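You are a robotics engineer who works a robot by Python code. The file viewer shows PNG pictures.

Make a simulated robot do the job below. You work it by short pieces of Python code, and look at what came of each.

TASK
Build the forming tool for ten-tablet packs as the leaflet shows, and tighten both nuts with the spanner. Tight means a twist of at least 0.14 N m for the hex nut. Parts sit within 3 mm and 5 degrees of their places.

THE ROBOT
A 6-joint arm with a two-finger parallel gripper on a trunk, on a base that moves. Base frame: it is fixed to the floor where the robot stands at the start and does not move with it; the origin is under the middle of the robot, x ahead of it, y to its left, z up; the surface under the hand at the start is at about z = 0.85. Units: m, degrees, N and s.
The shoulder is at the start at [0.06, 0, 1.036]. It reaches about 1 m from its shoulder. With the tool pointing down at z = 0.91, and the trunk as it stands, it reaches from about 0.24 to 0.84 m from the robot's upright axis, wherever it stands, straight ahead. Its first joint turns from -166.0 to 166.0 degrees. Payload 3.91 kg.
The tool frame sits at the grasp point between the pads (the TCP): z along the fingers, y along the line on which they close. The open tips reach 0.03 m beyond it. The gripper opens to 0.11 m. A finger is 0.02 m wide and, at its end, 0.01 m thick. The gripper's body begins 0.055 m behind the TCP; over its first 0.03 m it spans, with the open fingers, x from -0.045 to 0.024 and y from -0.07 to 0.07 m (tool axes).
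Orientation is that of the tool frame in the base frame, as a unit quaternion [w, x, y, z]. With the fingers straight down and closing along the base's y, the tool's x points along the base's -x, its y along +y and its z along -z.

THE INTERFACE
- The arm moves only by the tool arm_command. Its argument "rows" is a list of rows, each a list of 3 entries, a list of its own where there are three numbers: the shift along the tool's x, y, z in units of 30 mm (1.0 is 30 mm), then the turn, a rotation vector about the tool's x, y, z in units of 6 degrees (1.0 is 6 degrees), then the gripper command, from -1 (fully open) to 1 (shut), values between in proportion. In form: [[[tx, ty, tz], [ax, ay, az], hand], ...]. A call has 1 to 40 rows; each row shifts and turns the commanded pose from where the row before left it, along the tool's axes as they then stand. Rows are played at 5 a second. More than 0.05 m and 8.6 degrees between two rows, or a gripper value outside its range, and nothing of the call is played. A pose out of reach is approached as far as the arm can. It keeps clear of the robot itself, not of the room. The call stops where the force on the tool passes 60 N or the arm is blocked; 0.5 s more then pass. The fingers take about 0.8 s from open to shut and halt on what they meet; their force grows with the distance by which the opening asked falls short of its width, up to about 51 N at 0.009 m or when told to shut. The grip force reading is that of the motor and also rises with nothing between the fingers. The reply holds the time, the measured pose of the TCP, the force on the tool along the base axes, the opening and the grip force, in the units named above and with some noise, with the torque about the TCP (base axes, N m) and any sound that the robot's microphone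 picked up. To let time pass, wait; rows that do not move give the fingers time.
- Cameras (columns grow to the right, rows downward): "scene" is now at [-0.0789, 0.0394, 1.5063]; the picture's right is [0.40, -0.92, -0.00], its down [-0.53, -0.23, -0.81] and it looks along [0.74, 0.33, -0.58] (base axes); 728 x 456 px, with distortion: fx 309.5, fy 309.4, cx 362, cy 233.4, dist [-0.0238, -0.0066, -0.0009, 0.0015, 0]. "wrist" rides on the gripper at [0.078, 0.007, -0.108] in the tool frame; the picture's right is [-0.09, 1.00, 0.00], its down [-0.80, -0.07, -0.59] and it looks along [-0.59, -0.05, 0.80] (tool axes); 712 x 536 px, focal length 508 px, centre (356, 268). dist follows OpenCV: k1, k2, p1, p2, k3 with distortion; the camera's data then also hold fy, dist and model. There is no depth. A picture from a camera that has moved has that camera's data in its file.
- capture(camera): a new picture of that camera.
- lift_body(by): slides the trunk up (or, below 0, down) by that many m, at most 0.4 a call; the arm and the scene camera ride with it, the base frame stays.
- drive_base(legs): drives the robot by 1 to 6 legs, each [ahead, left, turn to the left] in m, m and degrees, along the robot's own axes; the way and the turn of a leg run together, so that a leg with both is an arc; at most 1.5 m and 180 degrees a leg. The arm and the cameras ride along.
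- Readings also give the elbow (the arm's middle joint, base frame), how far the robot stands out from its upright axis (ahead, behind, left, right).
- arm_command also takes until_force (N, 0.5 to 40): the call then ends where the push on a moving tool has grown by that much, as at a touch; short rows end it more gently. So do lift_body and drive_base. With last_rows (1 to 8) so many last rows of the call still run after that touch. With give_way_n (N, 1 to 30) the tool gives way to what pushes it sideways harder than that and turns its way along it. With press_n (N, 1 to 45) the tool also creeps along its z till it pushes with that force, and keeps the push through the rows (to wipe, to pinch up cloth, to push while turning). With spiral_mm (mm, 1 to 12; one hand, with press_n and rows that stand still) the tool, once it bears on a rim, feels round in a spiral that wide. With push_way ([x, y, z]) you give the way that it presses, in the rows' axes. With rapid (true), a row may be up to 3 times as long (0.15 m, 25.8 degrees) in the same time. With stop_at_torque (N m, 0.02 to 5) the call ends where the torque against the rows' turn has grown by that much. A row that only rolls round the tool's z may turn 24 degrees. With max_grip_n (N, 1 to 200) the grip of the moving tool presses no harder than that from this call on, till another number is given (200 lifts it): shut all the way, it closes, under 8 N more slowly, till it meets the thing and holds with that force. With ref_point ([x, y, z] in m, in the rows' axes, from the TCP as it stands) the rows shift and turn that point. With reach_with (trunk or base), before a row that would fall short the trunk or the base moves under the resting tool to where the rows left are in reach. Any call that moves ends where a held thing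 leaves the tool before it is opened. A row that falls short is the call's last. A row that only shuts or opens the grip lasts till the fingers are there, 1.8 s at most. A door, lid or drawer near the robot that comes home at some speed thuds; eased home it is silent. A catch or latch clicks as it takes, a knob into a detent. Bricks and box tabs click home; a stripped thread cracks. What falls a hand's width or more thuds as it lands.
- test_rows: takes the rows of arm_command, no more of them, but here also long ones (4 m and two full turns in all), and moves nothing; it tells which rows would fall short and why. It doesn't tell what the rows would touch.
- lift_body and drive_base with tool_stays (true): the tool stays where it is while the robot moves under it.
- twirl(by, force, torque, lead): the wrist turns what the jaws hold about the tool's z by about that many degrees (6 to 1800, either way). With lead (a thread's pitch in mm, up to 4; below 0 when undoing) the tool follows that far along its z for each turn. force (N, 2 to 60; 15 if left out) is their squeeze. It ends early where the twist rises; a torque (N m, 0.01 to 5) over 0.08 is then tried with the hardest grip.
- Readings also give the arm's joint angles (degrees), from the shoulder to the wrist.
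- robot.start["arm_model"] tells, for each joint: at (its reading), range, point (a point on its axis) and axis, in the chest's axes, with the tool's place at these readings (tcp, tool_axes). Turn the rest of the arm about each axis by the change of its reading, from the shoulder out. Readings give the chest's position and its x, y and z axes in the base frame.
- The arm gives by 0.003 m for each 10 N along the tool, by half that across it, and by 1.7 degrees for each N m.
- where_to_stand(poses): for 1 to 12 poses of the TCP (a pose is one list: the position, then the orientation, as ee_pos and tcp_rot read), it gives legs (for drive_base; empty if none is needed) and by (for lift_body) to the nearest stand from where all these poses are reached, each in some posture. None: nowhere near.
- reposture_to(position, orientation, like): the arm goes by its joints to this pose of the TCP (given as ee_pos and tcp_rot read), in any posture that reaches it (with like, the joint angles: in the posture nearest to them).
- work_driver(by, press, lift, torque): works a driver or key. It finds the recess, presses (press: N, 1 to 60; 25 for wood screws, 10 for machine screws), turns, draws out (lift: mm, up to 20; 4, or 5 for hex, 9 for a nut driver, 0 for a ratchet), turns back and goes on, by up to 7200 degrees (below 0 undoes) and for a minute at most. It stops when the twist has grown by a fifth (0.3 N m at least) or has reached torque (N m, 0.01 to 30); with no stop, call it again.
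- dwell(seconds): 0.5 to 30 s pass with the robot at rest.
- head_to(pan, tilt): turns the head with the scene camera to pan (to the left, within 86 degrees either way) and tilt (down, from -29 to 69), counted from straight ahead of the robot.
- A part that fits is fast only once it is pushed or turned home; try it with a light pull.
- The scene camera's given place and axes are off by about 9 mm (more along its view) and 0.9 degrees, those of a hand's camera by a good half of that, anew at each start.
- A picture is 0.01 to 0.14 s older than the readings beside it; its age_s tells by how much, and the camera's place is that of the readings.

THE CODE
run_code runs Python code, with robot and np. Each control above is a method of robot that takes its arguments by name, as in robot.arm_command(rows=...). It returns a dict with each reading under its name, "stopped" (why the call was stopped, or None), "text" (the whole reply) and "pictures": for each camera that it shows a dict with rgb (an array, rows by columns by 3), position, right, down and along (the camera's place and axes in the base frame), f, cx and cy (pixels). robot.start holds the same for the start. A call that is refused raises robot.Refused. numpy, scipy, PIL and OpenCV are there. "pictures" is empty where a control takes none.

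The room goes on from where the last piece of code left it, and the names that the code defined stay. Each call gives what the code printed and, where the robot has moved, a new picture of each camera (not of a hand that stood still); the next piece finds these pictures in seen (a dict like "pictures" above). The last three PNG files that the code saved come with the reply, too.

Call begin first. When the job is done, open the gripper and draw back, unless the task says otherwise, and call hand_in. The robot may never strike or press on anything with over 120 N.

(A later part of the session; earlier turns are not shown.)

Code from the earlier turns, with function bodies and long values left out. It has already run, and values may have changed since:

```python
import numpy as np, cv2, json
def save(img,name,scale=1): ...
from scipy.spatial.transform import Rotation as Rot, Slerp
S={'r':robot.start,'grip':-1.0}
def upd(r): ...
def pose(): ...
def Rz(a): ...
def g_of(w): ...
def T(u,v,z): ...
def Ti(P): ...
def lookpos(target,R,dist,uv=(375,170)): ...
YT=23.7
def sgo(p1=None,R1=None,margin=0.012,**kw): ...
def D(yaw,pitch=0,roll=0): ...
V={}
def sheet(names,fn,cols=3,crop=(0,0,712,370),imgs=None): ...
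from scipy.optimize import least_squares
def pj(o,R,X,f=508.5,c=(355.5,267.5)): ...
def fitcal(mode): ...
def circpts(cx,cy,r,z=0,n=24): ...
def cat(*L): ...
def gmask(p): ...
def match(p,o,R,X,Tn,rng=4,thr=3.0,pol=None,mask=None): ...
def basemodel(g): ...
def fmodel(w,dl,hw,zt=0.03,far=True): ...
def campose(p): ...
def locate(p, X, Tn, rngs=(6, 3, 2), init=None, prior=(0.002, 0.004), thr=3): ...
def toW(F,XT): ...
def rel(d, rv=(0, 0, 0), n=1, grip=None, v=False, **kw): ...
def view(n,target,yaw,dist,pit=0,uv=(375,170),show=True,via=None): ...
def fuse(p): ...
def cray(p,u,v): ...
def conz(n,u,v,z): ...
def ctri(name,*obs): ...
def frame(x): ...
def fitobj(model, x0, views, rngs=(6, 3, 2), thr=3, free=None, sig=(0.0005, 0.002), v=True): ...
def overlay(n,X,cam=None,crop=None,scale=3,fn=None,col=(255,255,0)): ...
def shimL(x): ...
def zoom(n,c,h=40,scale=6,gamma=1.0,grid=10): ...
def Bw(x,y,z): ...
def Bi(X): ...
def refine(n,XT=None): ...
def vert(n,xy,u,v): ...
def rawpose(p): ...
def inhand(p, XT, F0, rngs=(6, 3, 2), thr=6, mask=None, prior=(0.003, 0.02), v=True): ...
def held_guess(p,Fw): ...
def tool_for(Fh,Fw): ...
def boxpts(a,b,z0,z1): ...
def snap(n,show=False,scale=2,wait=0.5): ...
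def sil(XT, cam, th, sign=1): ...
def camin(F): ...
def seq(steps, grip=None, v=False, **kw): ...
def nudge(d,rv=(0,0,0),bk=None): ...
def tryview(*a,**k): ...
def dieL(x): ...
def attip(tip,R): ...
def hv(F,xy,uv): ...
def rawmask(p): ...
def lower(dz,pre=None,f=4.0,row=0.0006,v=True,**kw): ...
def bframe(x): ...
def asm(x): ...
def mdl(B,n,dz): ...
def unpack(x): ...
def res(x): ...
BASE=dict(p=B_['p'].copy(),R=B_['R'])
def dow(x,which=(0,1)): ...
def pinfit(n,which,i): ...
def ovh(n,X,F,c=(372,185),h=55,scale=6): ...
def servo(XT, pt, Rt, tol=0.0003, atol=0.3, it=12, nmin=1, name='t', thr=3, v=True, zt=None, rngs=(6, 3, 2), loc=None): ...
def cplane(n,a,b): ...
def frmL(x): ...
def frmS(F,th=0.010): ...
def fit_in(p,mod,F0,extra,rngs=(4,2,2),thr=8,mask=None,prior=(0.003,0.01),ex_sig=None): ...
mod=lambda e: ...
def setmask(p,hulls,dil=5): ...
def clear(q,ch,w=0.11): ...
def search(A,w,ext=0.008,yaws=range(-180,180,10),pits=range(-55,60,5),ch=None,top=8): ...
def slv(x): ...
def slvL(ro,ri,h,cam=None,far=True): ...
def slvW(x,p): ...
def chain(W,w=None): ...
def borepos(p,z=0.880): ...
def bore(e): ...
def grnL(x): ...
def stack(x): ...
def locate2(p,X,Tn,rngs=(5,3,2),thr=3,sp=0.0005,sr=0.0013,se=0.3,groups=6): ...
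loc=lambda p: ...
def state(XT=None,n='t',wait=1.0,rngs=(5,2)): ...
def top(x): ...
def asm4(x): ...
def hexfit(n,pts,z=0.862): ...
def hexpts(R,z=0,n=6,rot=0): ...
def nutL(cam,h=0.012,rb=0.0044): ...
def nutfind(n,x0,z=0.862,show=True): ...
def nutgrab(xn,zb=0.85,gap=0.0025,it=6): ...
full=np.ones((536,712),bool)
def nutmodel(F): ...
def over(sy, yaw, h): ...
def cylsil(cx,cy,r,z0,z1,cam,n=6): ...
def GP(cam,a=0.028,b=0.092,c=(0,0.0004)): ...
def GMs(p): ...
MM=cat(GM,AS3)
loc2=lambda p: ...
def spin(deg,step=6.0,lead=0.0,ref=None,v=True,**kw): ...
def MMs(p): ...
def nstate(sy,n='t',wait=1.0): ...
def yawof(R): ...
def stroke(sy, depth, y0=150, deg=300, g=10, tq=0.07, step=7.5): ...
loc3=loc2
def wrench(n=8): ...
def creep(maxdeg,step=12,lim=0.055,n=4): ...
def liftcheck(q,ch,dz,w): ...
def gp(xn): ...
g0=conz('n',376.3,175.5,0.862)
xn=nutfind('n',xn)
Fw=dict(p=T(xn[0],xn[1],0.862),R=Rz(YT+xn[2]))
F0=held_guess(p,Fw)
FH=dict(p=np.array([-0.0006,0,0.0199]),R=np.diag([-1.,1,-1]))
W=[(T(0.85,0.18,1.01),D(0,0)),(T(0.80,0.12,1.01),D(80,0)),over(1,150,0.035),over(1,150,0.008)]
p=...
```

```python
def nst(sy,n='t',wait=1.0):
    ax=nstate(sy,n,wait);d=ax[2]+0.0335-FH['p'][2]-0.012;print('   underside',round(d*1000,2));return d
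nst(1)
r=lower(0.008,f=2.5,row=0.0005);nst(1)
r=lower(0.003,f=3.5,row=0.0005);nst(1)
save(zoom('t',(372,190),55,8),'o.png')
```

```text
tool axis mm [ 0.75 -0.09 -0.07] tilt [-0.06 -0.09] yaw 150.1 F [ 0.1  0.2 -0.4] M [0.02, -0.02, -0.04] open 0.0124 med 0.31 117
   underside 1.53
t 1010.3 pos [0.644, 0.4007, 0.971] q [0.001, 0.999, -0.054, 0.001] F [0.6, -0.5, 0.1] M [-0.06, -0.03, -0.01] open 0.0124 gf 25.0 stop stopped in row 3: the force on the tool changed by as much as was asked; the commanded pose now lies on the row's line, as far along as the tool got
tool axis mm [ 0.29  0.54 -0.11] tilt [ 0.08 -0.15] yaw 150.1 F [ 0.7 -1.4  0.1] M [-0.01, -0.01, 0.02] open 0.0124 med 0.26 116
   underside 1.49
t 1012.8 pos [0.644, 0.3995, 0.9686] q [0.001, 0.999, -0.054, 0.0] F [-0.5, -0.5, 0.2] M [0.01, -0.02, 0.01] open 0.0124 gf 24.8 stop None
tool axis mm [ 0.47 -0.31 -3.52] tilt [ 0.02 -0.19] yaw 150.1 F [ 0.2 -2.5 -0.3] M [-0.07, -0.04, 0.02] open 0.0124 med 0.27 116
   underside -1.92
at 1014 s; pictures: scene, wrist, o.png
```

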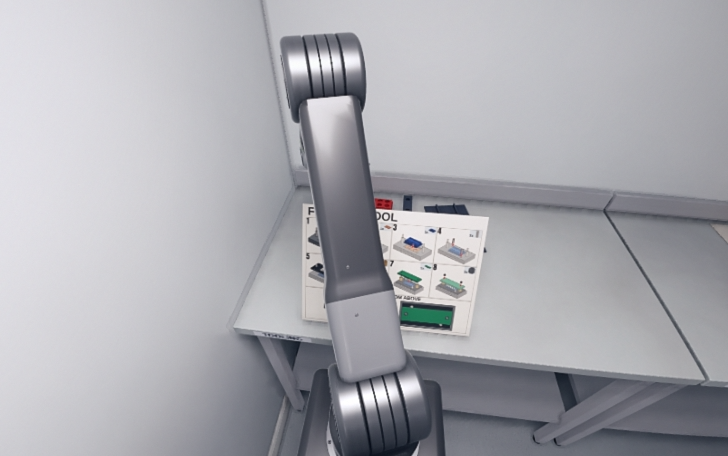

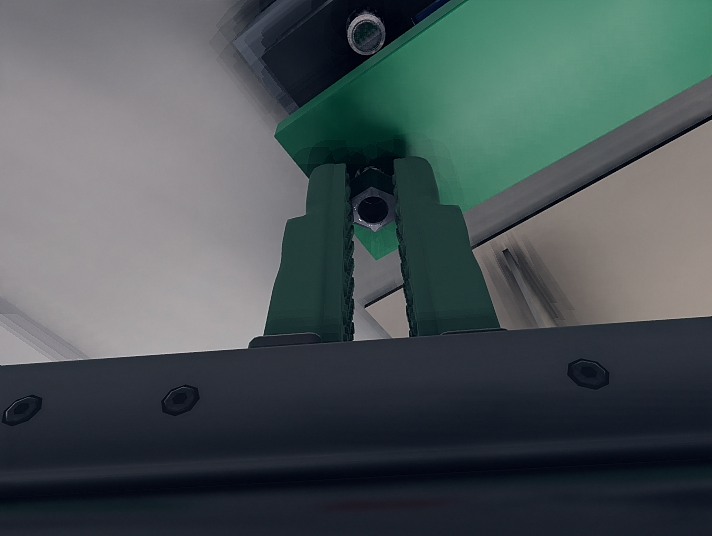

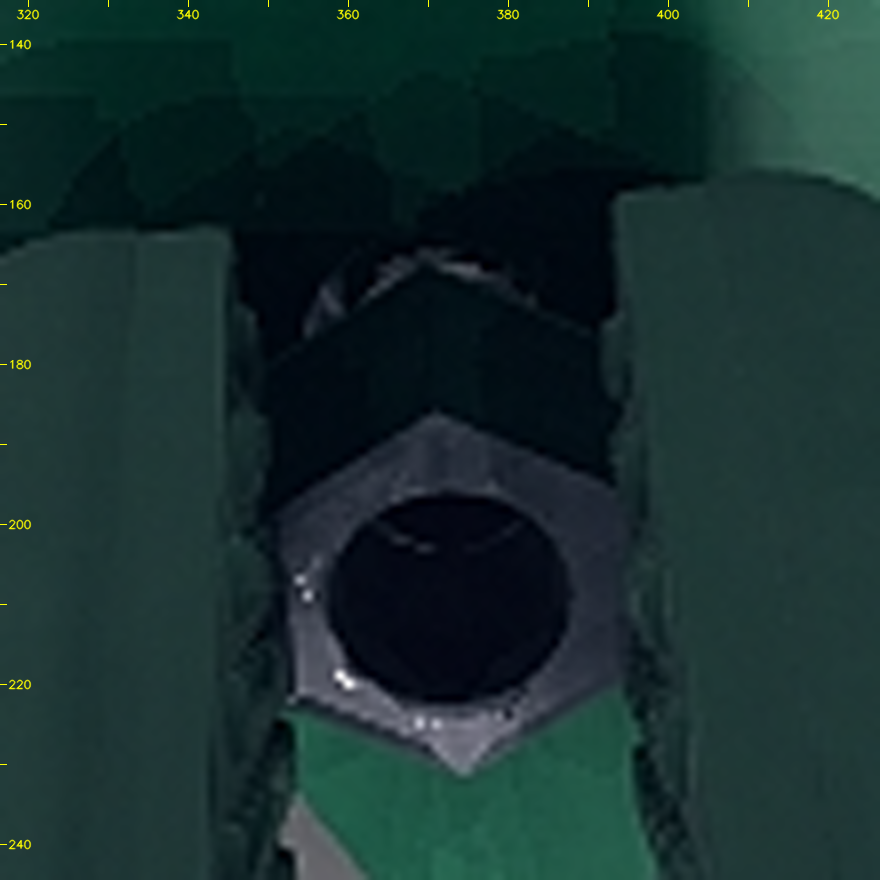

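```python
r=lower(0.004,f=3.5,row=0.0005);d0=nst(1)
if r['stopped'] and d0<-0.0022:
    r=spin(140,ref=[-0.0006,0,0.03],press_n=3,stop_at_torque=0.13);nst(1)
    if not r['stopped']:
        r=spin(140,ref=[-0.0006,0,0.03],press_n=3,stop_at_torque=0.13);nst(1)
    save(zoom('t',(372,190),55,8),'o.png')
```

```text
t 1015.2 pos [0.643, 0.4008, 0.967] q [0.001, 0.999, -0.054, 0.001] F [0.5, -1.9, 0.0] M [-0.05, -0.02, -0.01] open 0.0124 gf 25.2 stop stopped in row 4: the force on the tool changed by as much as was asked; the commanded pose now lies on the row's line, as far along as the tool got
tool axis mm [ 0.29 -0.52 -5.18] tilt [ 0.06 -0.19] yaw 150.1 F [-0.2 -2.  -0.8] M [-0.06, -0.04, -0.02] open 0.0124 med 0.29 117
   underside -3.58
t 1021.4 pos [0.6436, 0.3992, 0.9673] q [0.0, -0.289, 0.957, 0.001] F [0.2, -1.3, 2.1] M [0.07, 0.02, 0.04] open 0.0124 gf 25.2 stop None
tool axis mm [-1.59 -0.22 -6.02] tilt [0.05 0.02] yaw 10.0 F [-0.1 -1.8  2.3] M [0.04, -0.01, -0.03] open 0.0124 med 0.12 134
   underside -4.42
t 1027.6 pos [0.6434, 0.4006, 0.9655] q [-0.002, 0.799, 0.601, 0.001] F [-0.8, 0.1, 4.5] M [-0.01, -0.02, 0.0] open 0.0124 gf 24.7 stop None
tool axis mm [ 0.19  0.63 -6.9 ] tilt [0.01 0.25] yaw -129.9 F [-0.5  0.7  4.9] M [0.01, 0.0, -0.01] open 0.0124 med 0.24 268
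   underside -5.3
at 1029 s; pictures: scene, wrist, o.png
```

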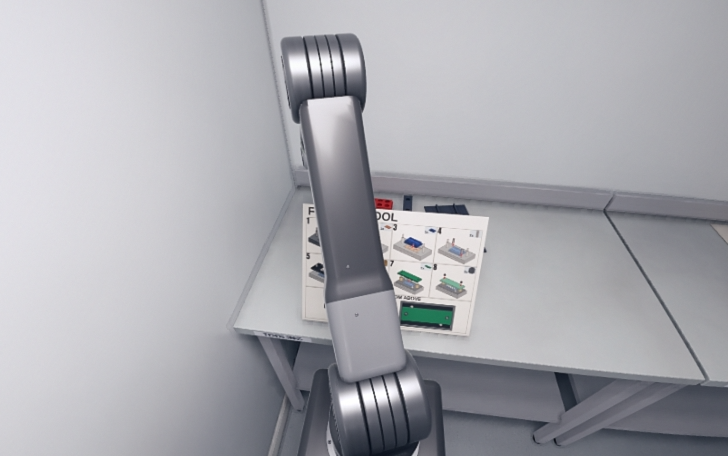

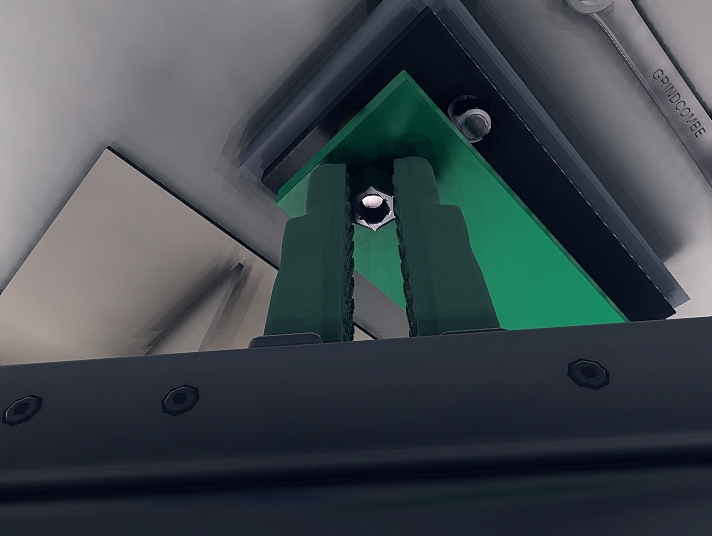

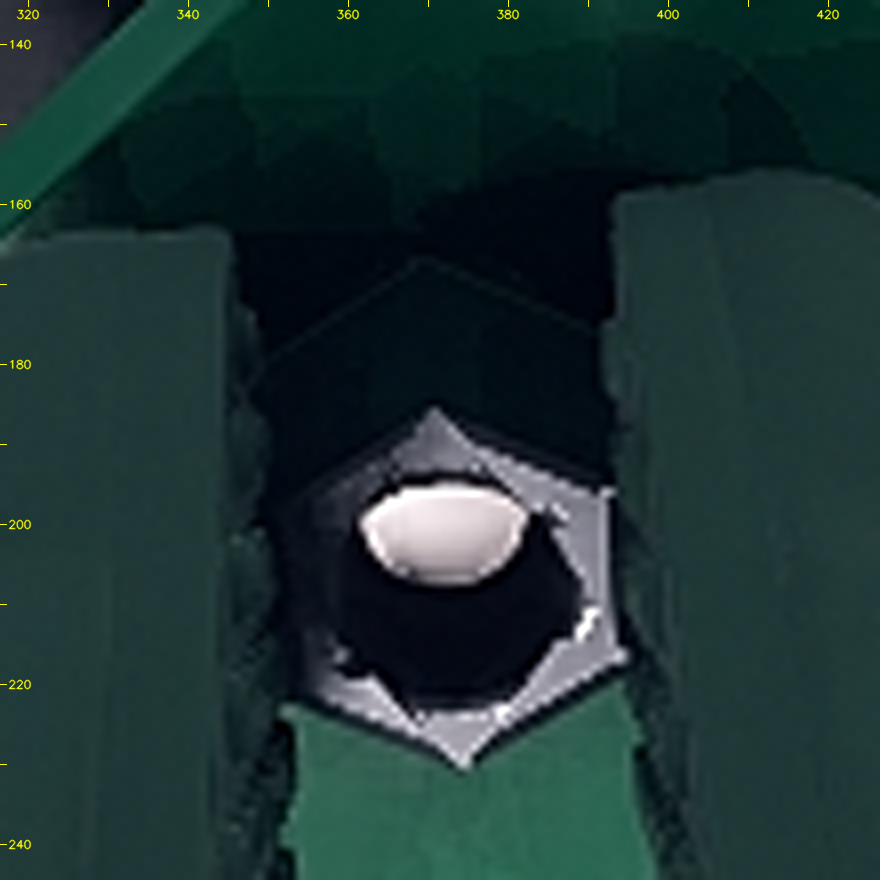

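```python
r=rel([0,0,0.0026],n=4,v=True);d1=nst(1);Fz=S['r']['mean force'][2]
r=rel([0,0,-0.001],n=2)
if Fz<-2:
    depth=0.0048;ims=[]
    for k in range(3):
        r,a0,a1=stroke(1,depth,y0=170,g=12,tq=0.10);depth+=0.0012
        ims+=[zoom('s0',(372,190),45,6),zoom('s1',(372,190),45,6)]
        if r['stopped']: break
    sheet(None,'o.png',2,imgs=ims);print(depth)
```

```text
t 1029.5 pos [0.6433, 0.4006, 0.9655] q [-0.002, 0.799, 0.602, 0.001] F [2.2, 1.8, -3.9] M [0.02, -0.04, -0.04] open 0.0124 gf 25.4 stop None
tool axis mm [ 0.11  0.55 -7.2 ] tilt [0.15 0.23] yaw -129.8 F [ 3.2  0.8 -3.6] M [-0.01, -0.05, -0.02] open 0.0124 med 0.23 272
   underside -5.6
tool axis mm [-0.26 -0.11 -4.17] tilt [0.08 0.09] yaw 170.0 F [-0.2 -1.8  2.2] M [0.02, -0.05, -0.02] open 0.0126 med 0.31 122
    None []
tool axis mm [-0.35  0.07 -5.62] tilt [-0.01  0.12] yaw -130.0 F [ 0.3 -1.6 -0.4] M [-0.02, -0.03, -0.01] open 0.0126 med 0.15 272
tool axis mm [ 0.66 -0.31 -5.49] tilt [0.14 0.06] yaw 170.1 F [ 0.3 -1.3  0.1] M [0.01, 0.0, 0.01] open 0.0126 med 0.21 129
    None []
tool axis mm [-0.09  0.34 -7.67] tilt [-0.06  0.36] yaw -129.7 F [-0.3  1.6 -0.2] M [-0.01, 0.04, -0.03] open 0.0125 med 0.2 267
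tool axis mm [ 0.35 -0.2  -7.72] tilt [-0.02  0.13] yaw 169.7 F [ 0.2 -1.9  0.1] M [-0.02, -0.06, 0.01] open 0.0126 med 0.28 126
    None []
tool axis mm [-0.16  0.15 -9.96] tilt [-0.    0.17] yaw -130.3 F [-3.   1.2 -0.4] M [0.06, 0.03, -0.01] open 0.0126 med 0.23 262
0.0084
at 1092 s; pictures: scene, wrist, o.png
```

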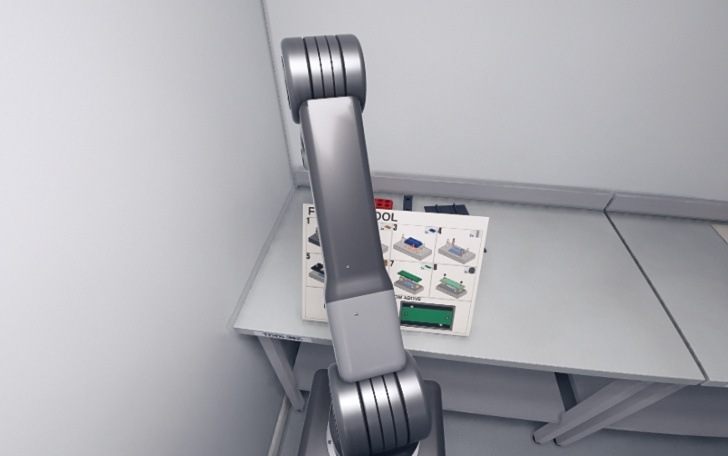

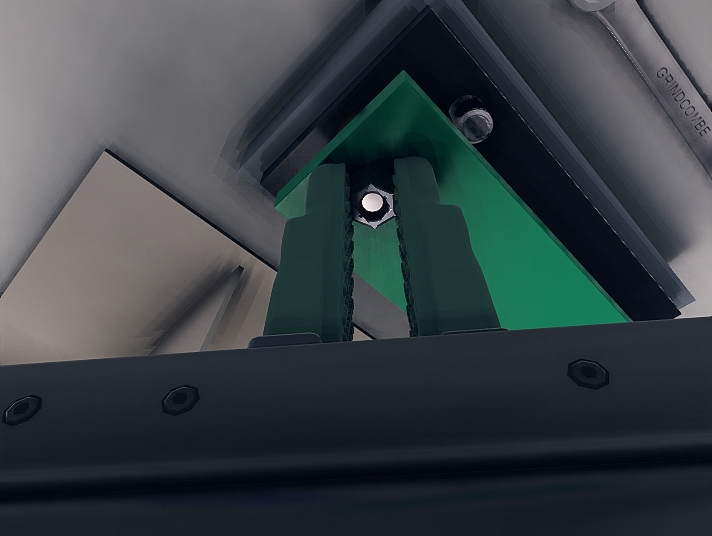

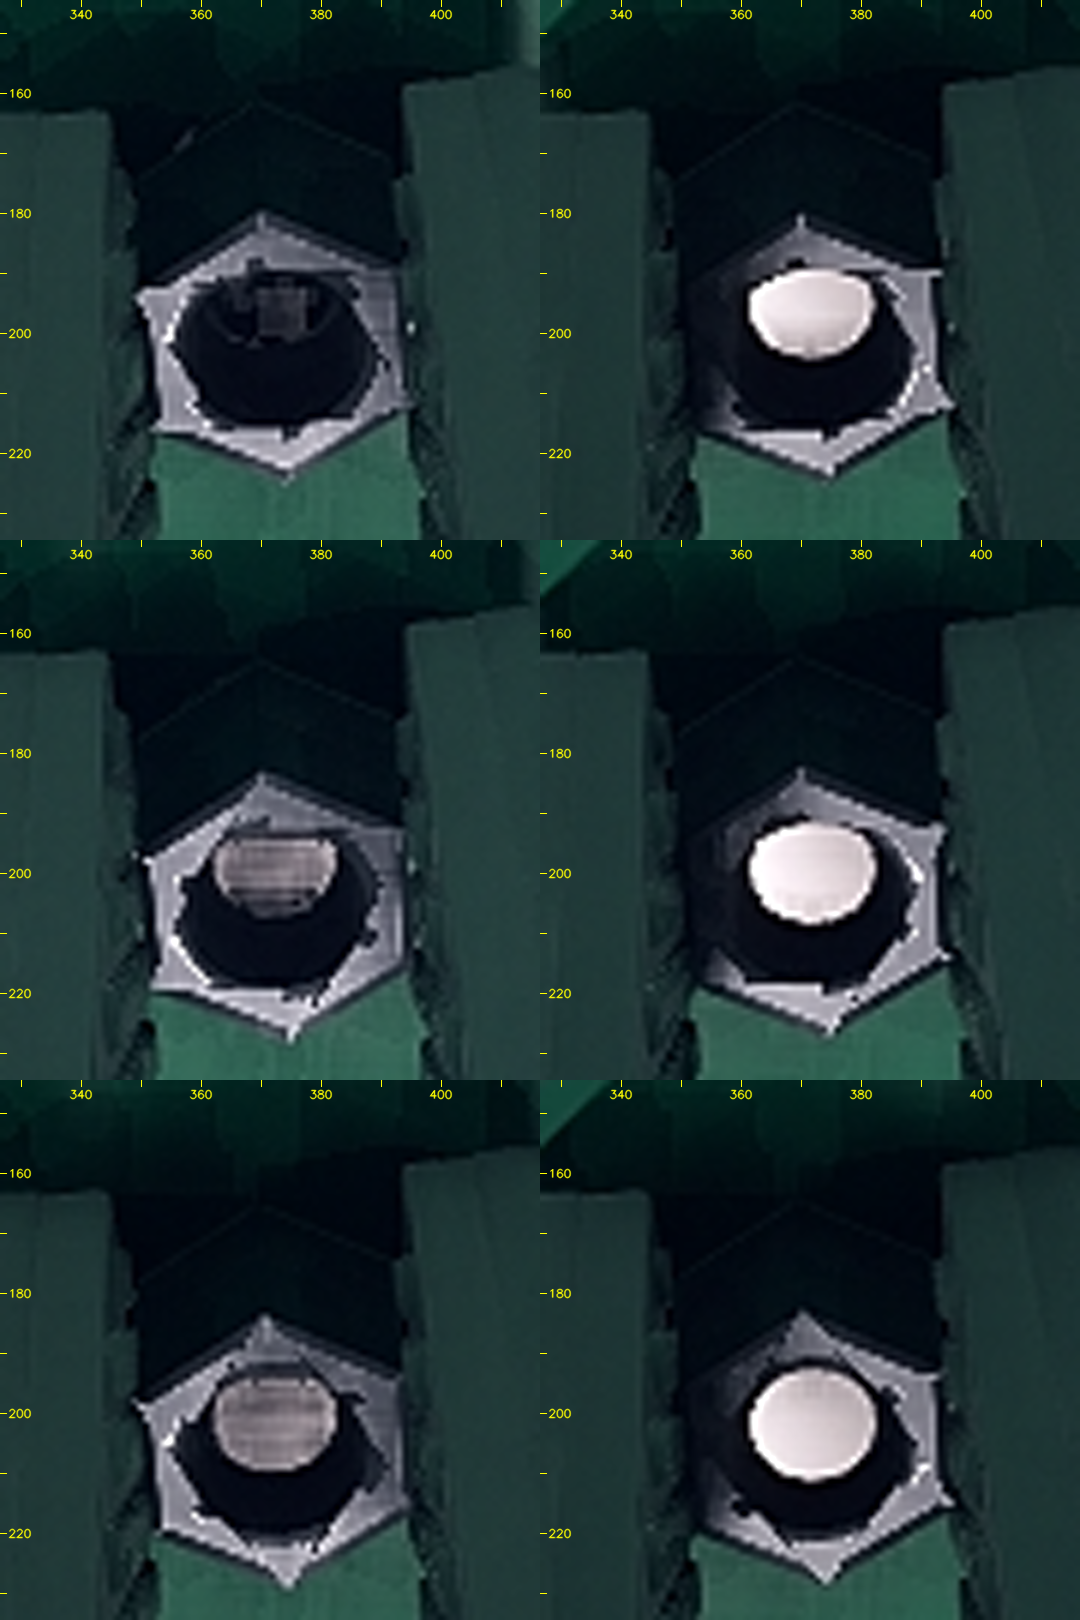

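```python
depth=0.009
rel([0,0,0],grip=g_of(0.024),max_grip_n=200)
spin(-(170-yawof(pose()[1])),step=15,v=False)
p=servo(MM,Bw(0,0.076,0.060-depth+0.0335),D(170,0),tol=0.00035,atol=0.5,it=5,loc=loc3,zt=0.0007,v=False)
rel([0,0,0],grip=1,max_grip_n=12);nstate(1,'s0',0.6)
done=0;seat=False
while done<300:
    r=spin(10,step=4,lead=0.00125,v=False);done+=10;r=upd(robot.dwell(seconds=0.5))
    print(done,r['opening'],r['moment'][2],end=' | ')
    if r['opening']>=0.0130: seat=True;break
F,M,s=wrench(8);print(seat,yawof(pose()[1]),F,M)
p=snap('s1');save(zoom('s1',(372,195),40,12),'o.png')
```

```text
tool axis mm [-0.88  0.01 -9.67] tilt [-0.04  0.13] yaw 170.2 F [-3.3  1.  -0. ] M [-0.02, 0.03, 0.0] open 0.0126 med 0.31 123
10 0.0126 0.0 | 20 0.0126 -0.02 | 30 0.0126 0.0 | 40 0.0126 0.0 | 50 0.0126 -0.03 | 60 0.0126 0.02 | 70 0.0126 0.01 | 80 0.0126 -0.01 | 90 0.0126 0.0 | 100 0.0126 -0.01 | 110 0.0126 0.0 | 120 0.0126 -0.01 | 130 0.0126 -0.01 | 140 0.0126 -0.03 | 150 0.0126 0.02 | 160 0.0126 0.01 | 170 0.0126 0.0 | 180 0.0126 0.02 | 190 0.0126 0.0 | 200 0.0126 0.02 | 210 0.0126 0.04 | 220 0.0126 0.0 | 230 0.0126 0.04 | 240 0.0126 0.06 | 250 0.0126 0.09 | 260 0.0127 0.06 | 270 0.0131 0.05 | True -99.31919748260066 [ 5.3   -1.87  -0.085] [-0.04   -0.0825  0.0475]
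at 1147 s; pictures: scene, wrist, o.png
```

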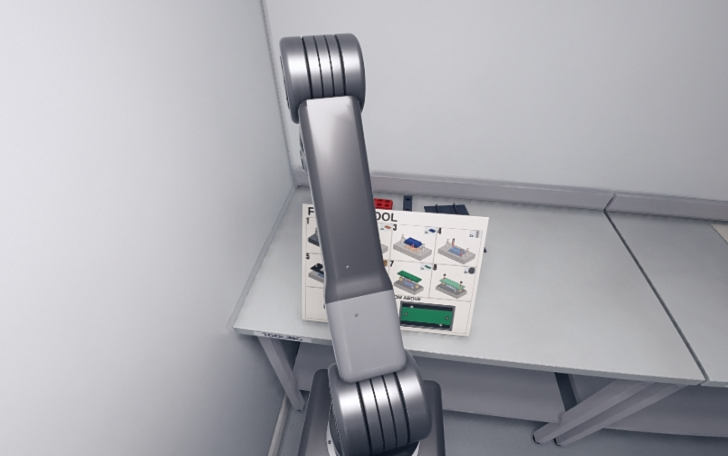

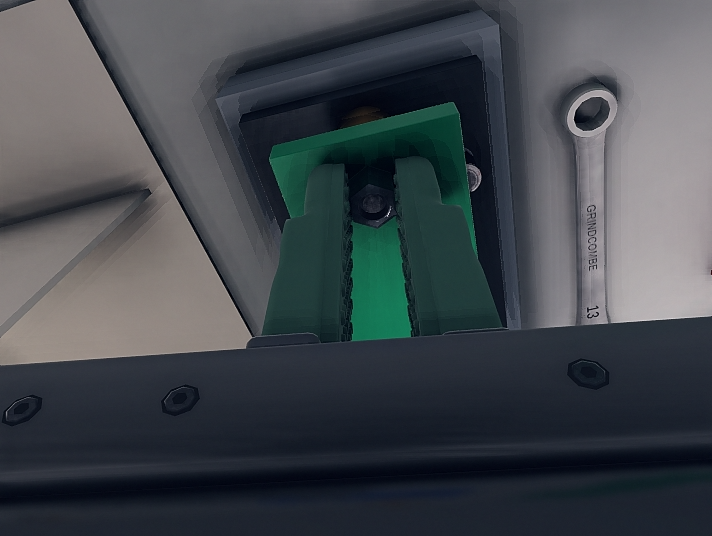

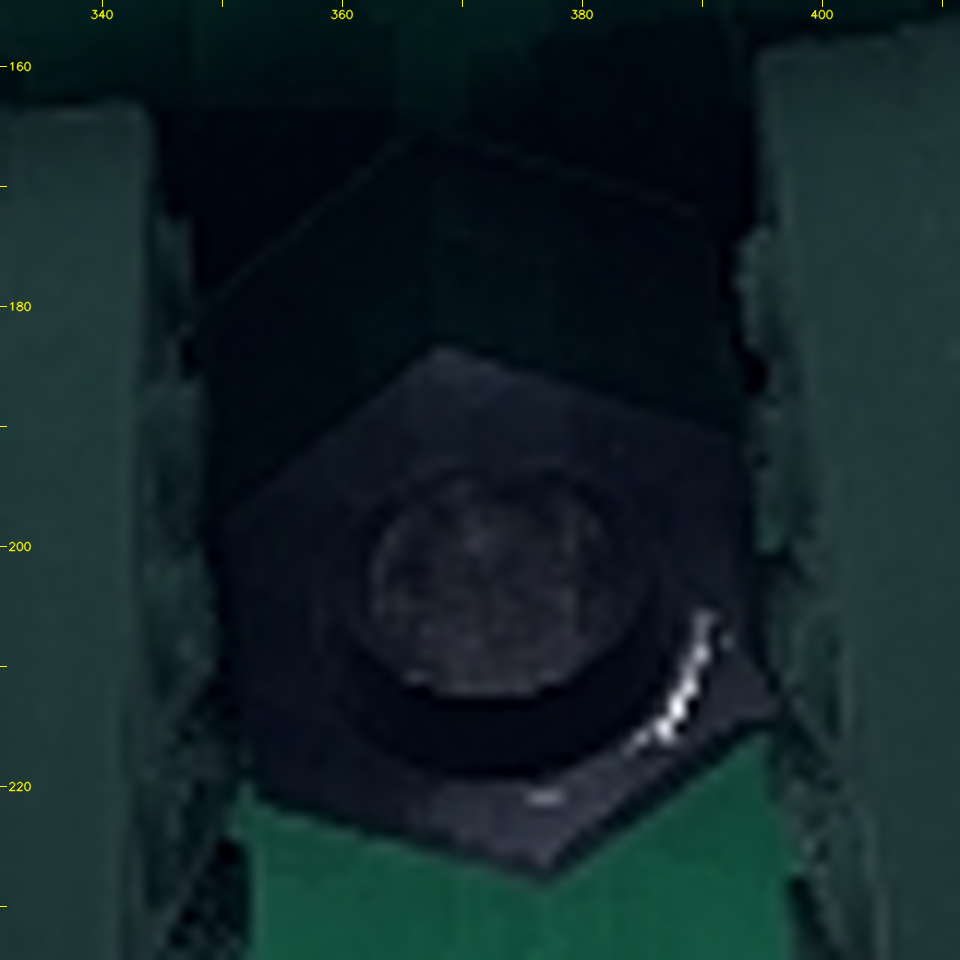

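```python
rel([0,0,0],grip=g_of(0.03),max_grip_n=200)
rel([0,0,0.035],n=2)
HELD=[]
rel([0,0,0],grip=g_of(0.10))
tryview('k1',(0.84,0.085,0.858),-90,0.20,pit=20,uv=(372,150),show=False)
tryview('k2',(0.84,0.085,0.858),-150,0.19,pit=-10,uv=(372,110),show=False)
tryview('k3',(0.84,0.01,0.858),-180+30,0.26,pit=0,uv=(372,130),show=False)
for n in ('k1','k2','k3'): save(V[n]['rgb'][:370],n+'.png',2)
```

```text
k1 [0.8128 0.0762 0.9585] [-8.9, 56.3, 0.0, 62.9, 19.6, 62.1, 92.8]
k2 [0.8257 0.0819 0.9514] [-14.7, 62.8, 0.0, 52.5, 1.5, 76.4, 157.1]
k3 [0.8509 0.0238 0.9926] [-9.7, 56.1, 0.0, 58.6, -0.5, 64.6, 160.6]
at 1157 s; hardest force stop 74 N; pictures: scene, wrist, k1.png, k2.png, k3.png
```

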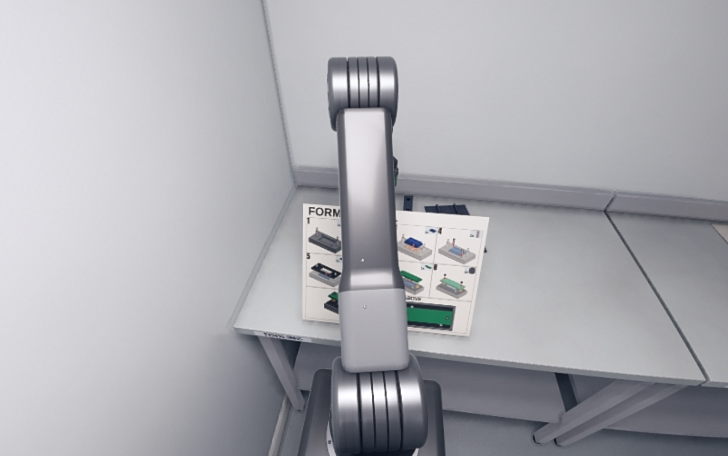

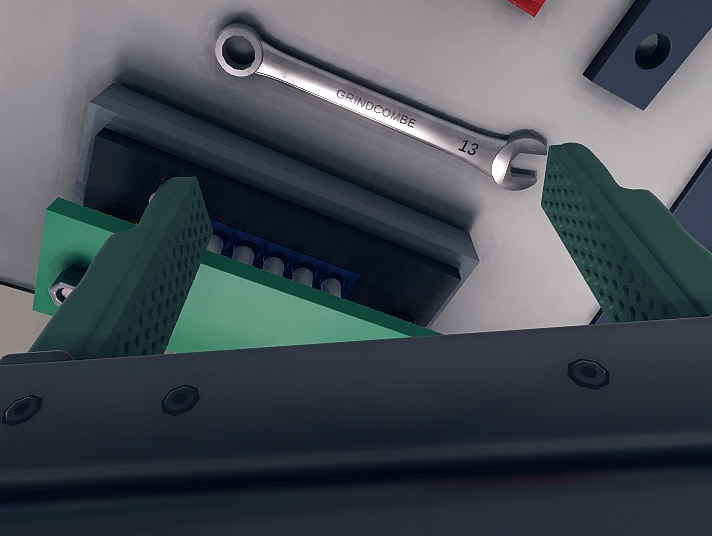

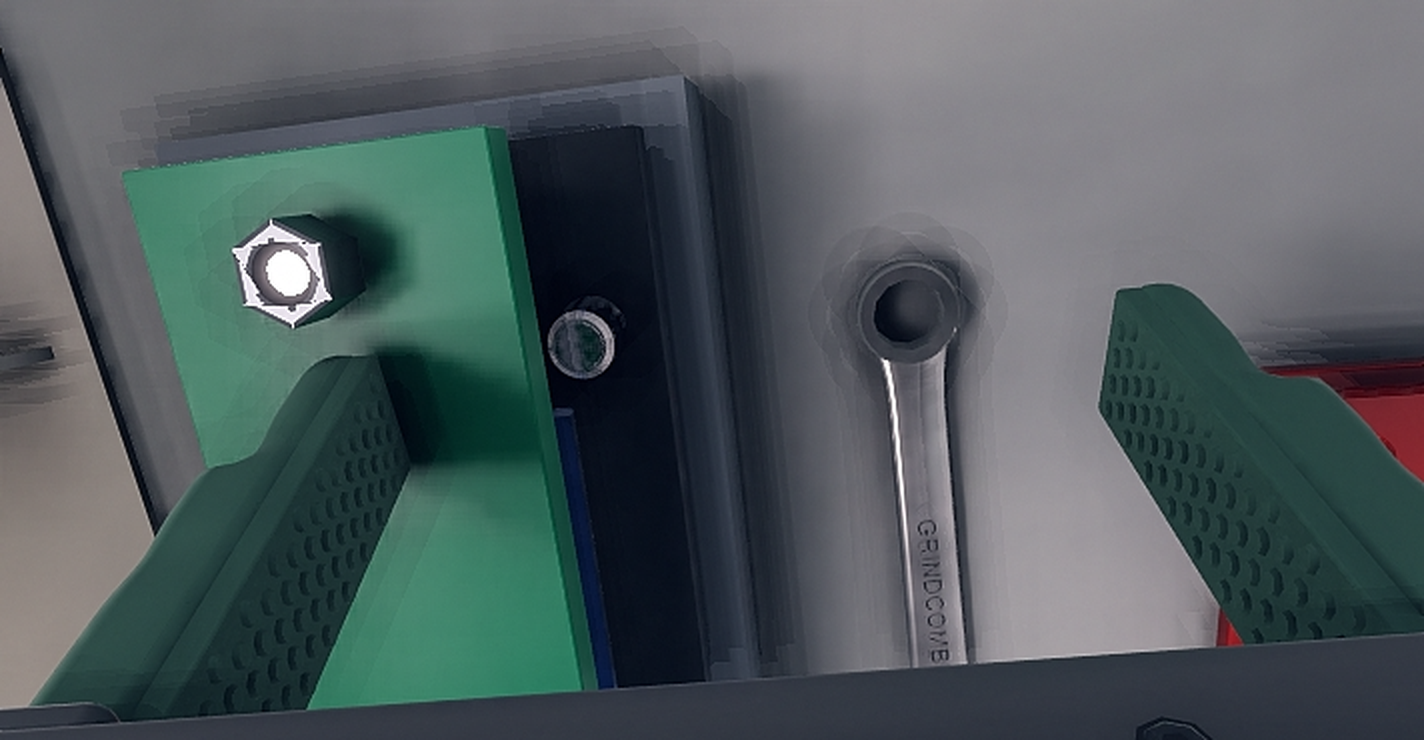

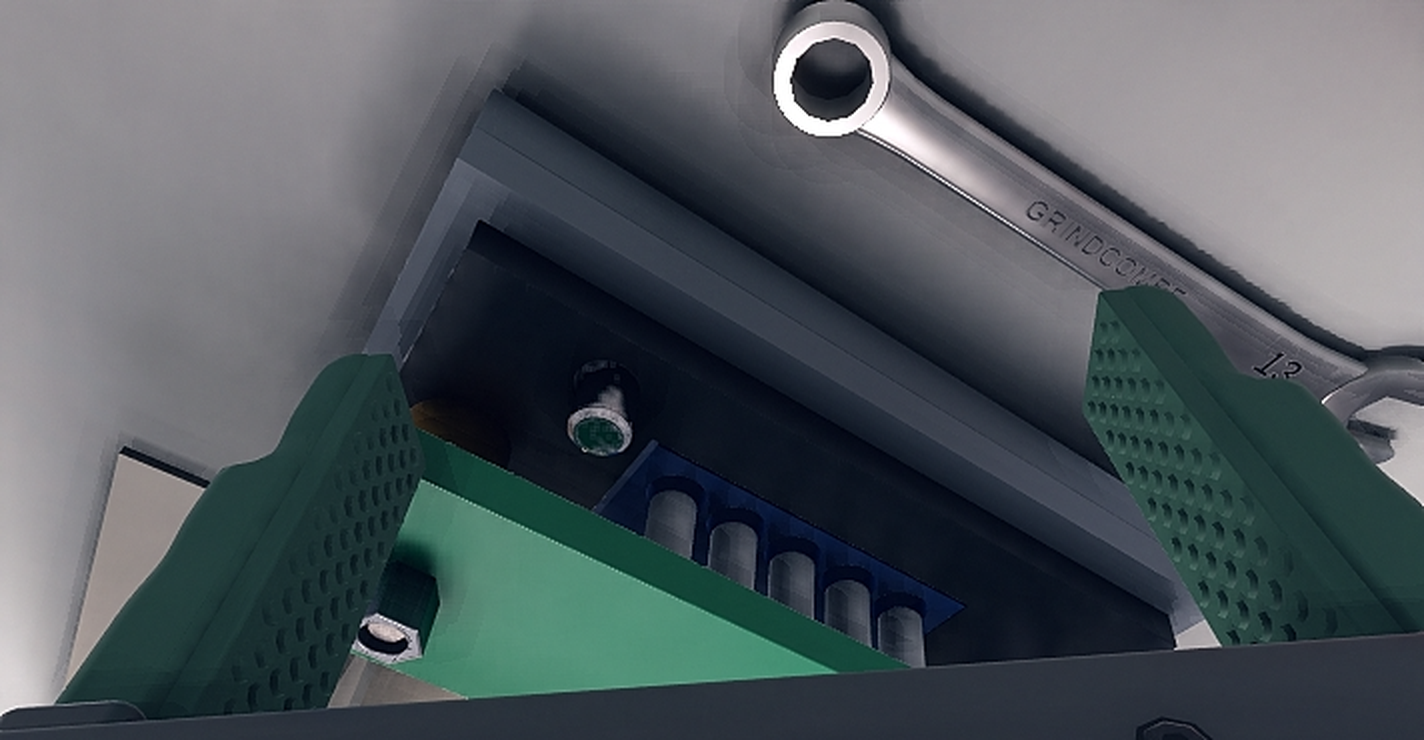

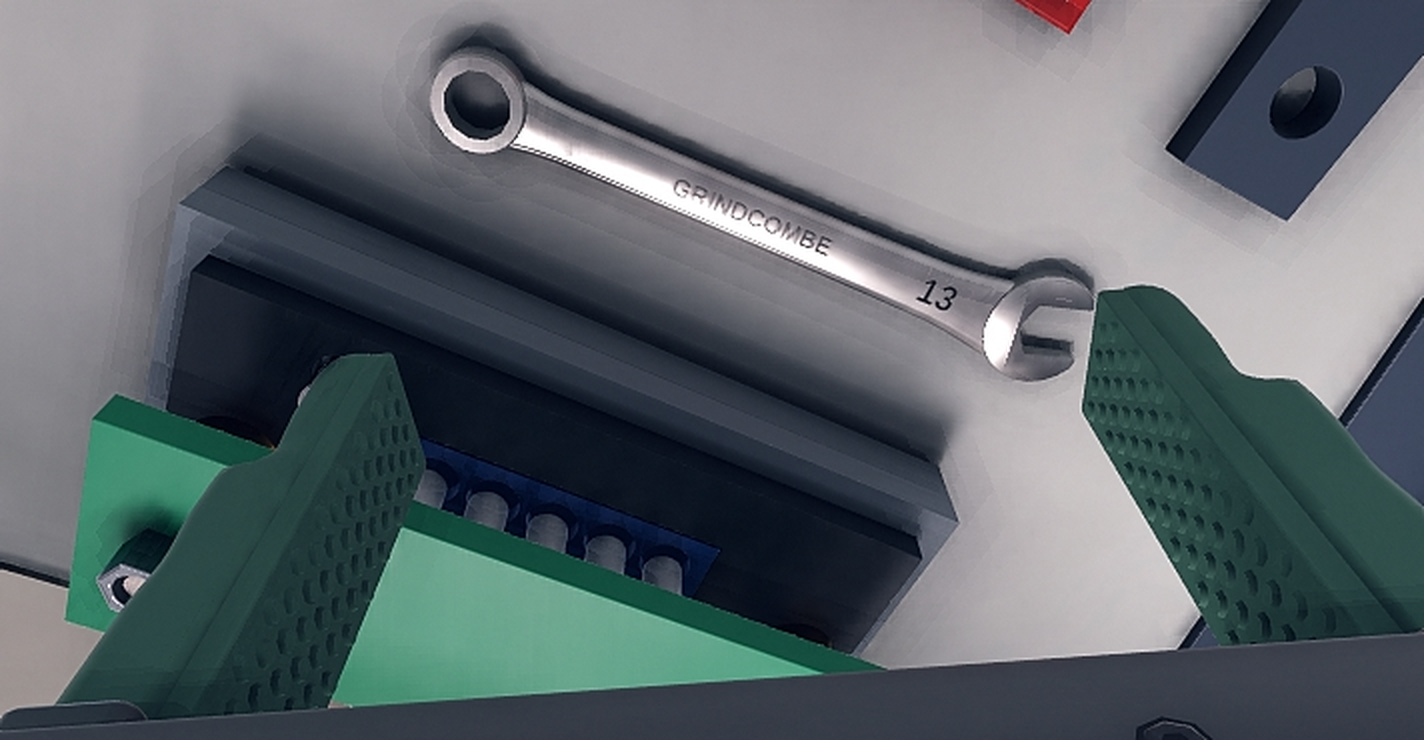

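```python
for n,a in (('k1',((0.84,0.085,0.858),-90,0.20,20,(372,150))),('k2',((0.84,0.085,0.858),-150,0.19,-10,(372,110))),('k3',((0.84,0.01,0.858),-150,0.26,0,(372,130)))):
    R=D(a[1],a[3]);print(n,'aimed',Ti(lookpos(T(*a[0]),R,a[2],a[4])),'got',Ti(V[n]['tp']),round(np.degrees(Rot.from_matrix(R@V[n]['tR'].T).magnitude()),1))
# boxes of the built tool in its own frame: half x, half y, z0, z1, centre
ABOX=[(0.052,0.100,-0.03,0.0,0,0),(0.047,0.095,0,0.0105,0,0),(0.028,0.092,0.01,0.050,0,0),(0.008,0.008,0.05,0.062,0,0.076),(0.008,0.008,0.05,0.062,0,-0.076),(0.045,0.07,0.01,0.024,0,0)]
def toolpts(w):
    P_=[]
    for s in (-1,1):
        for x in (-0.01,0,0.01):
            for z in np.linspace(-0.055,0.030,12):
                th=0.010 if z>0.008 else 0.018
                for y in (w/2,w/2+th): P_.append([x,s*y,z])
    for x in np.linspace(-0.045,0.024,6):
        for y in np.linspace(-0.07,0.07,9): P_.append([x,y,-0.055])
    for x in (0.055,0.078,0.10):
        for y in (-0.02,0.007,0.034): P_.append([x,y,-0.085])
    return np.array(P_)
def asmclear(p,R,w,extra=None):
    X=toolpts(w) if extra is None else np.vstack([toolpts(w),extra])
    X=(X@R.T+p-BASE['p'])@BASE['R'];d=9
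    for a,b,z0,z1,cx,cy in ABOX:
        e=np.maximum(0,np.c_[np.abs(X[:,0]-cx)-a,np.abs(X[:,1]-cy)-b,np.maximum(z0-X[:,2],X[:,2]-z1)]);d=min(d,np.linalg.norm(e,axis=1).min())
    return d
_sgo0=sgo
def sgo(p1=None,R1=None,amargin=0.008,extra=None,**kw):
    p0,R0=pose();p1=p0 if p1 is None else np.array(p1,float);R1=R0 if R1 is None else R1
    rv=Rot.from_matrix(R0.T@R1).as_rotvec();w=max(S['r']['opening'],0.11*(1-S['grip'])/2)
    c=min(asmclear(p0+(p1-p0)*t,R0@Rot.from_rotvec(rv*t).as_matrix(),w,extra) for t in np.linspace(0.05,1,30))
    if c<amargin: raise Exception(f'too near the built tool: {c:.4f}')
    r=_sgo0(p1,R1,**kw)
    if r['stopped'] and 'until_force' not in kw: raise Exception('stopped: '+r['stopped'])
    return r
print(asmclear(V['k1']['tp'],V['k1']['tR'],0.1),asmclear(V['k2']['tp'],V['k2']['tR'],0.1),asmclear(*pose(),0.1))
overlay('k3',MM[0],crop=(0,0,712,370),scale=2,fn='o.png')
```

```text
k1 aimed [0.8342 0.0613 0.9281] got [0.8128 0.0762 0.9585] 5.1
k2 aimed [0.8342 0.0895 0.9294] got [0.8257 0.0819 0.9514] 9.5
k3 aimed [0.8514 0.0239 0.9906] got [0.8509 0.0238 0.9926] 0.7
0.00018323503552390707 1.0479665154480844e-05 0.048420256616893004
at 1157 s; pictures: o.png
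```

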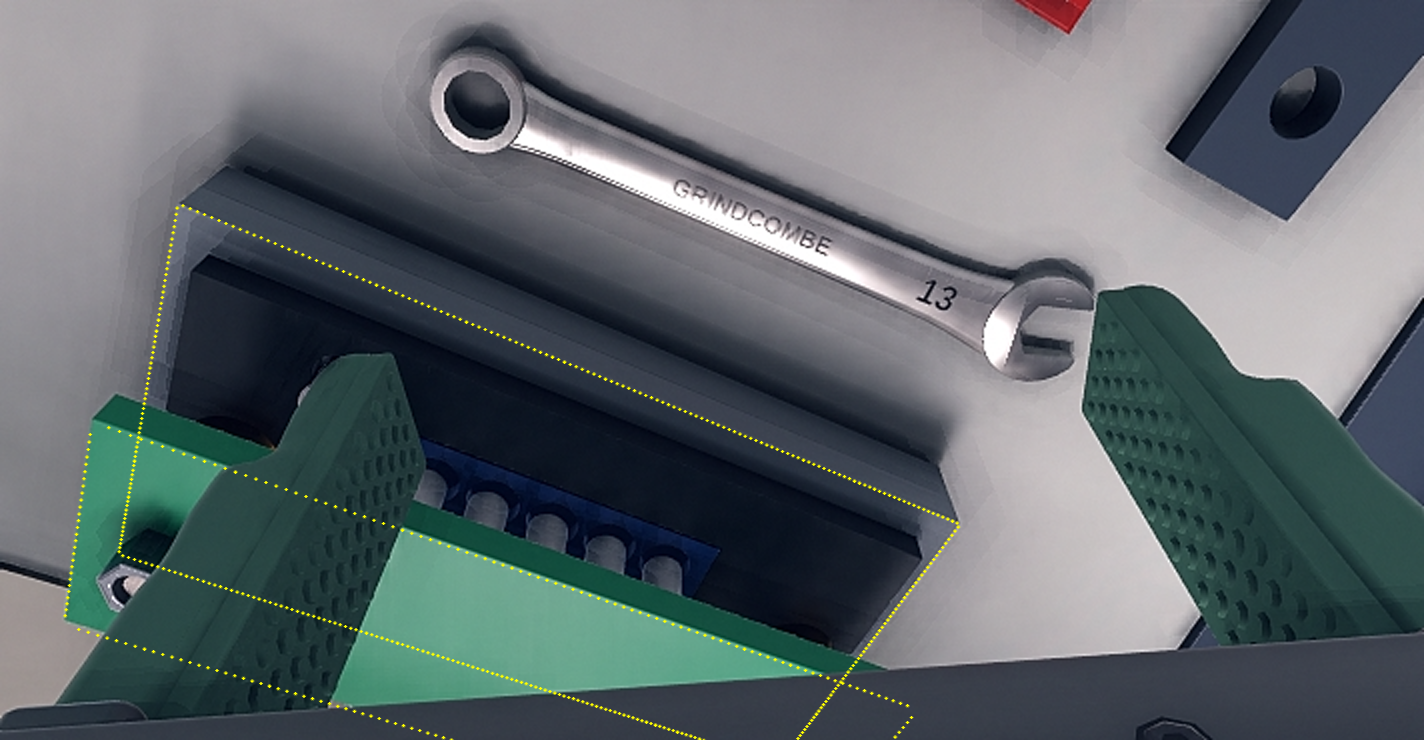

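```python
for n in ('k1','k2','k3','s1'):
    p=V[n];c,x,m,k=locate2(p,*MM,rngs=(4,2,2));p['tp'],p['tR']=c[2],c[3];print(n,np.round(x[:3]*1000,2),round(m,2),k)
sheet(None,'o.png',2,imgs=[zoom('k1',(454,156),36,9,gamma=0.7),zoom('k2',(416,38),36,9),zoom('k3',(240,50),36,9),zoom('s1',(591,110),36,9)])
```

```text
k1 [-0.13 -0.73  1.01] 0.19 144
k2 [ 0.96 -0.15  0.99] 0.25 200
k3 [-0.01 -0.14  0.4 ] 0.22 288
s1 [-0.84 -0.45  0.38] 0.16 219
at 1157 s; pictures: o.png
```

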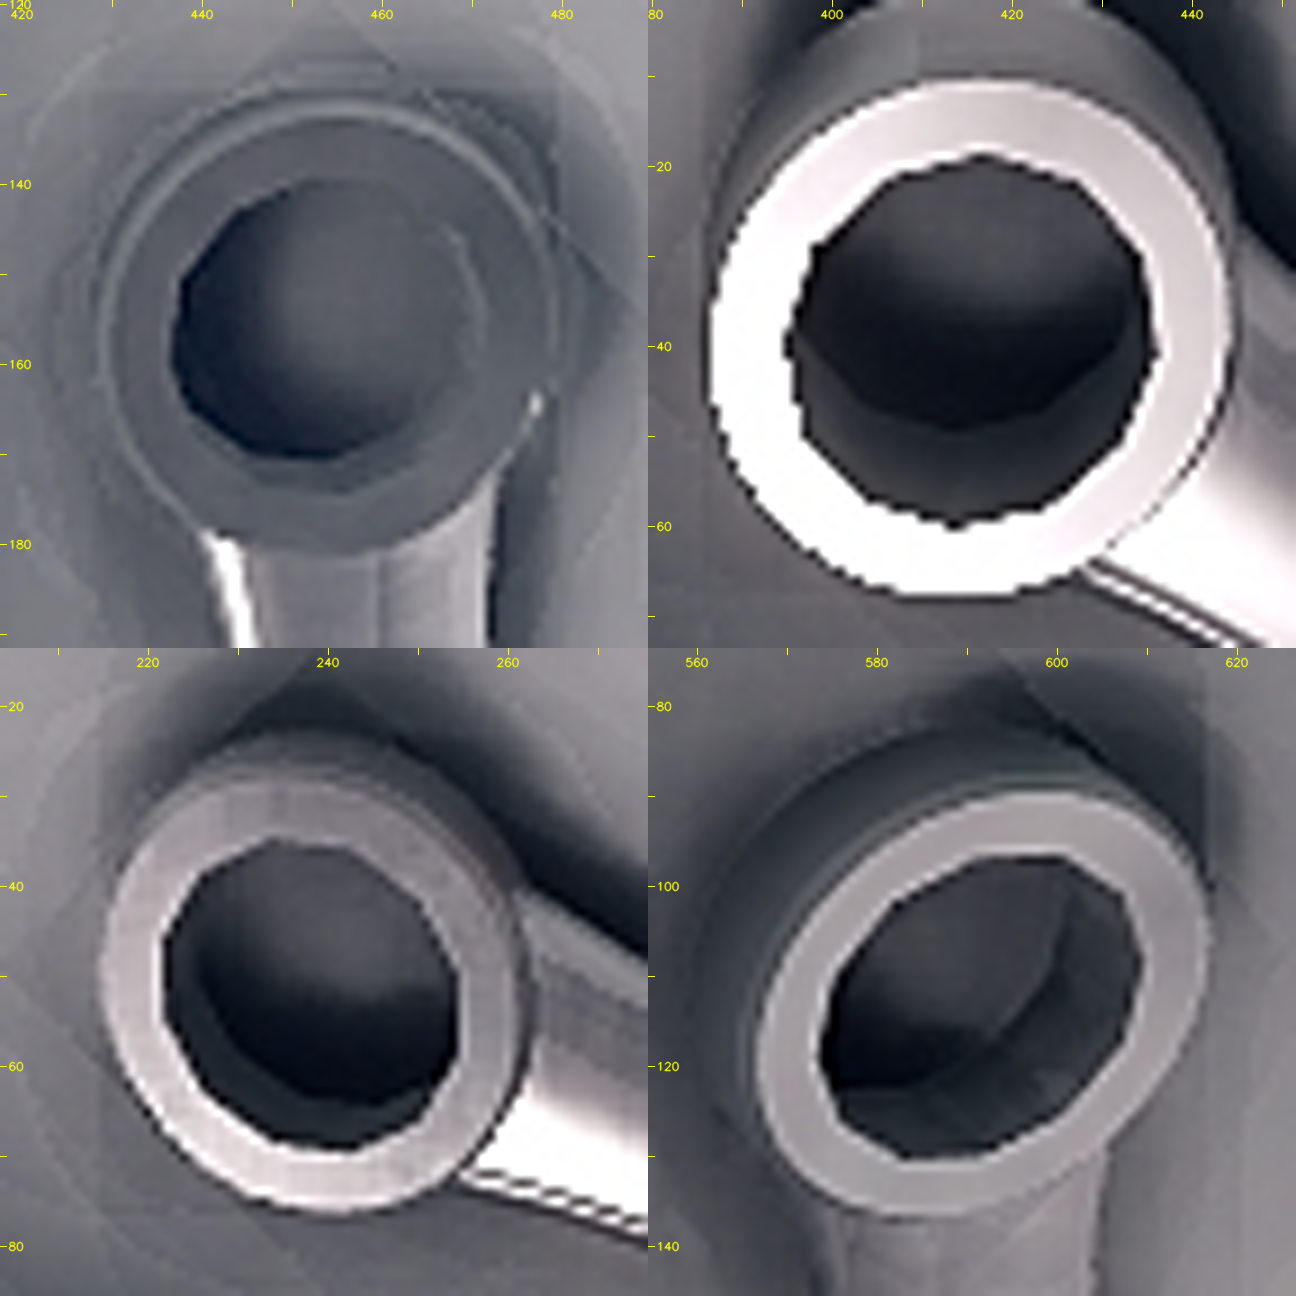

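```python
rc=ctri('ring top',('k1',454,157),('k2',415.3,39.3),('k3',238,52),('s1',591.8,113.4))
def ngon(R,N,z=0,n=3,rot=0):
    P_=[];Tn=[]
    for k in range(N):
        a,b=np.radians([rot+360/N*k,rot+360/N*(k+1)]);A_=R*np.array([np.cos(a),np.sin(a)]);B_=R*np.array([np.cos(b),np.sin(b)])
        for t in np.linspace(0.2,0.8,n): P_.append([*(A_+(B_-A_)*t),z]);Tn.append([*((B_-A_)/np.linalg.norm(B_-A_)),0])
    return np.array(P_),np.array(Tn)
def ringF(x): return dict(p=T(*x[:3]),R=Rz(YT+x[3])@Rot.from_euler('xy',[x[4],x[5]],degrees=True).as_matrix())
def ringM(x): return toW(ringF(x),cat(ngon(x[6],12,rot=x[8]),circpts(0,0,x[7],0,n=36)))
x=np.array([*rc,-88,0,0,0.0079,0.011,0]);views=['k1','k2','k3','s1']
for rng in (3,2,2,1.5):
    MT=[match(V[n],*campose(V[n]),*ringM(x),max(2,int(rng)),6) for n in views]
    def res(y):
        xx=y[:9].copy();xx[3]=-88;X=ringM(xx)[0];z=y[9:].reshape(-1,2)
        return np.r_[np.concatenate([((pj(*campose(V[n]),X)+z[i]-e)*nr).sum(1)[ok] for i,(n,(e,nr,ok)) in enumerate(zip(views,MT))]),z.ravel()*0.5]
    s=least_squares(res,np.r_[x,np.zeros(8)],loss='soft_l1',f_scale=0.3,x_scale='jac');x=s.x[:9];x[3]=-88
print(np.round(x,4),np.round(s.x[9:],2),np.median(abs(s.fun)))
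XR=x.copy()
sheet(None,'o.png',2,imgs=[overlay(n,ringM(x)[0],crop=(c[0]-36,c[1]-36,c[0]+36,c[1]+36),scale=9,col=(255,0,0)) for n,c in zip(views,[(454,156),(416,38),(240,50),(591,110)])])
```

```text
ring top [0.8418 0.0808 0.8592] [(0.1, 0.9), (-0.5, -0.1), (-0.2, -0.1), (0.1, -0.5)]
[  0.8416   0.0806   0.8594 -88.       0.0835   0.8462   0.0075   0.0102   0.4798] [ 0.28 -1.13  0.34  0.06  0.1  -0.03 -0.22  0.19] 0.09700411703031007
at 1157 s; pictures: o.png
```

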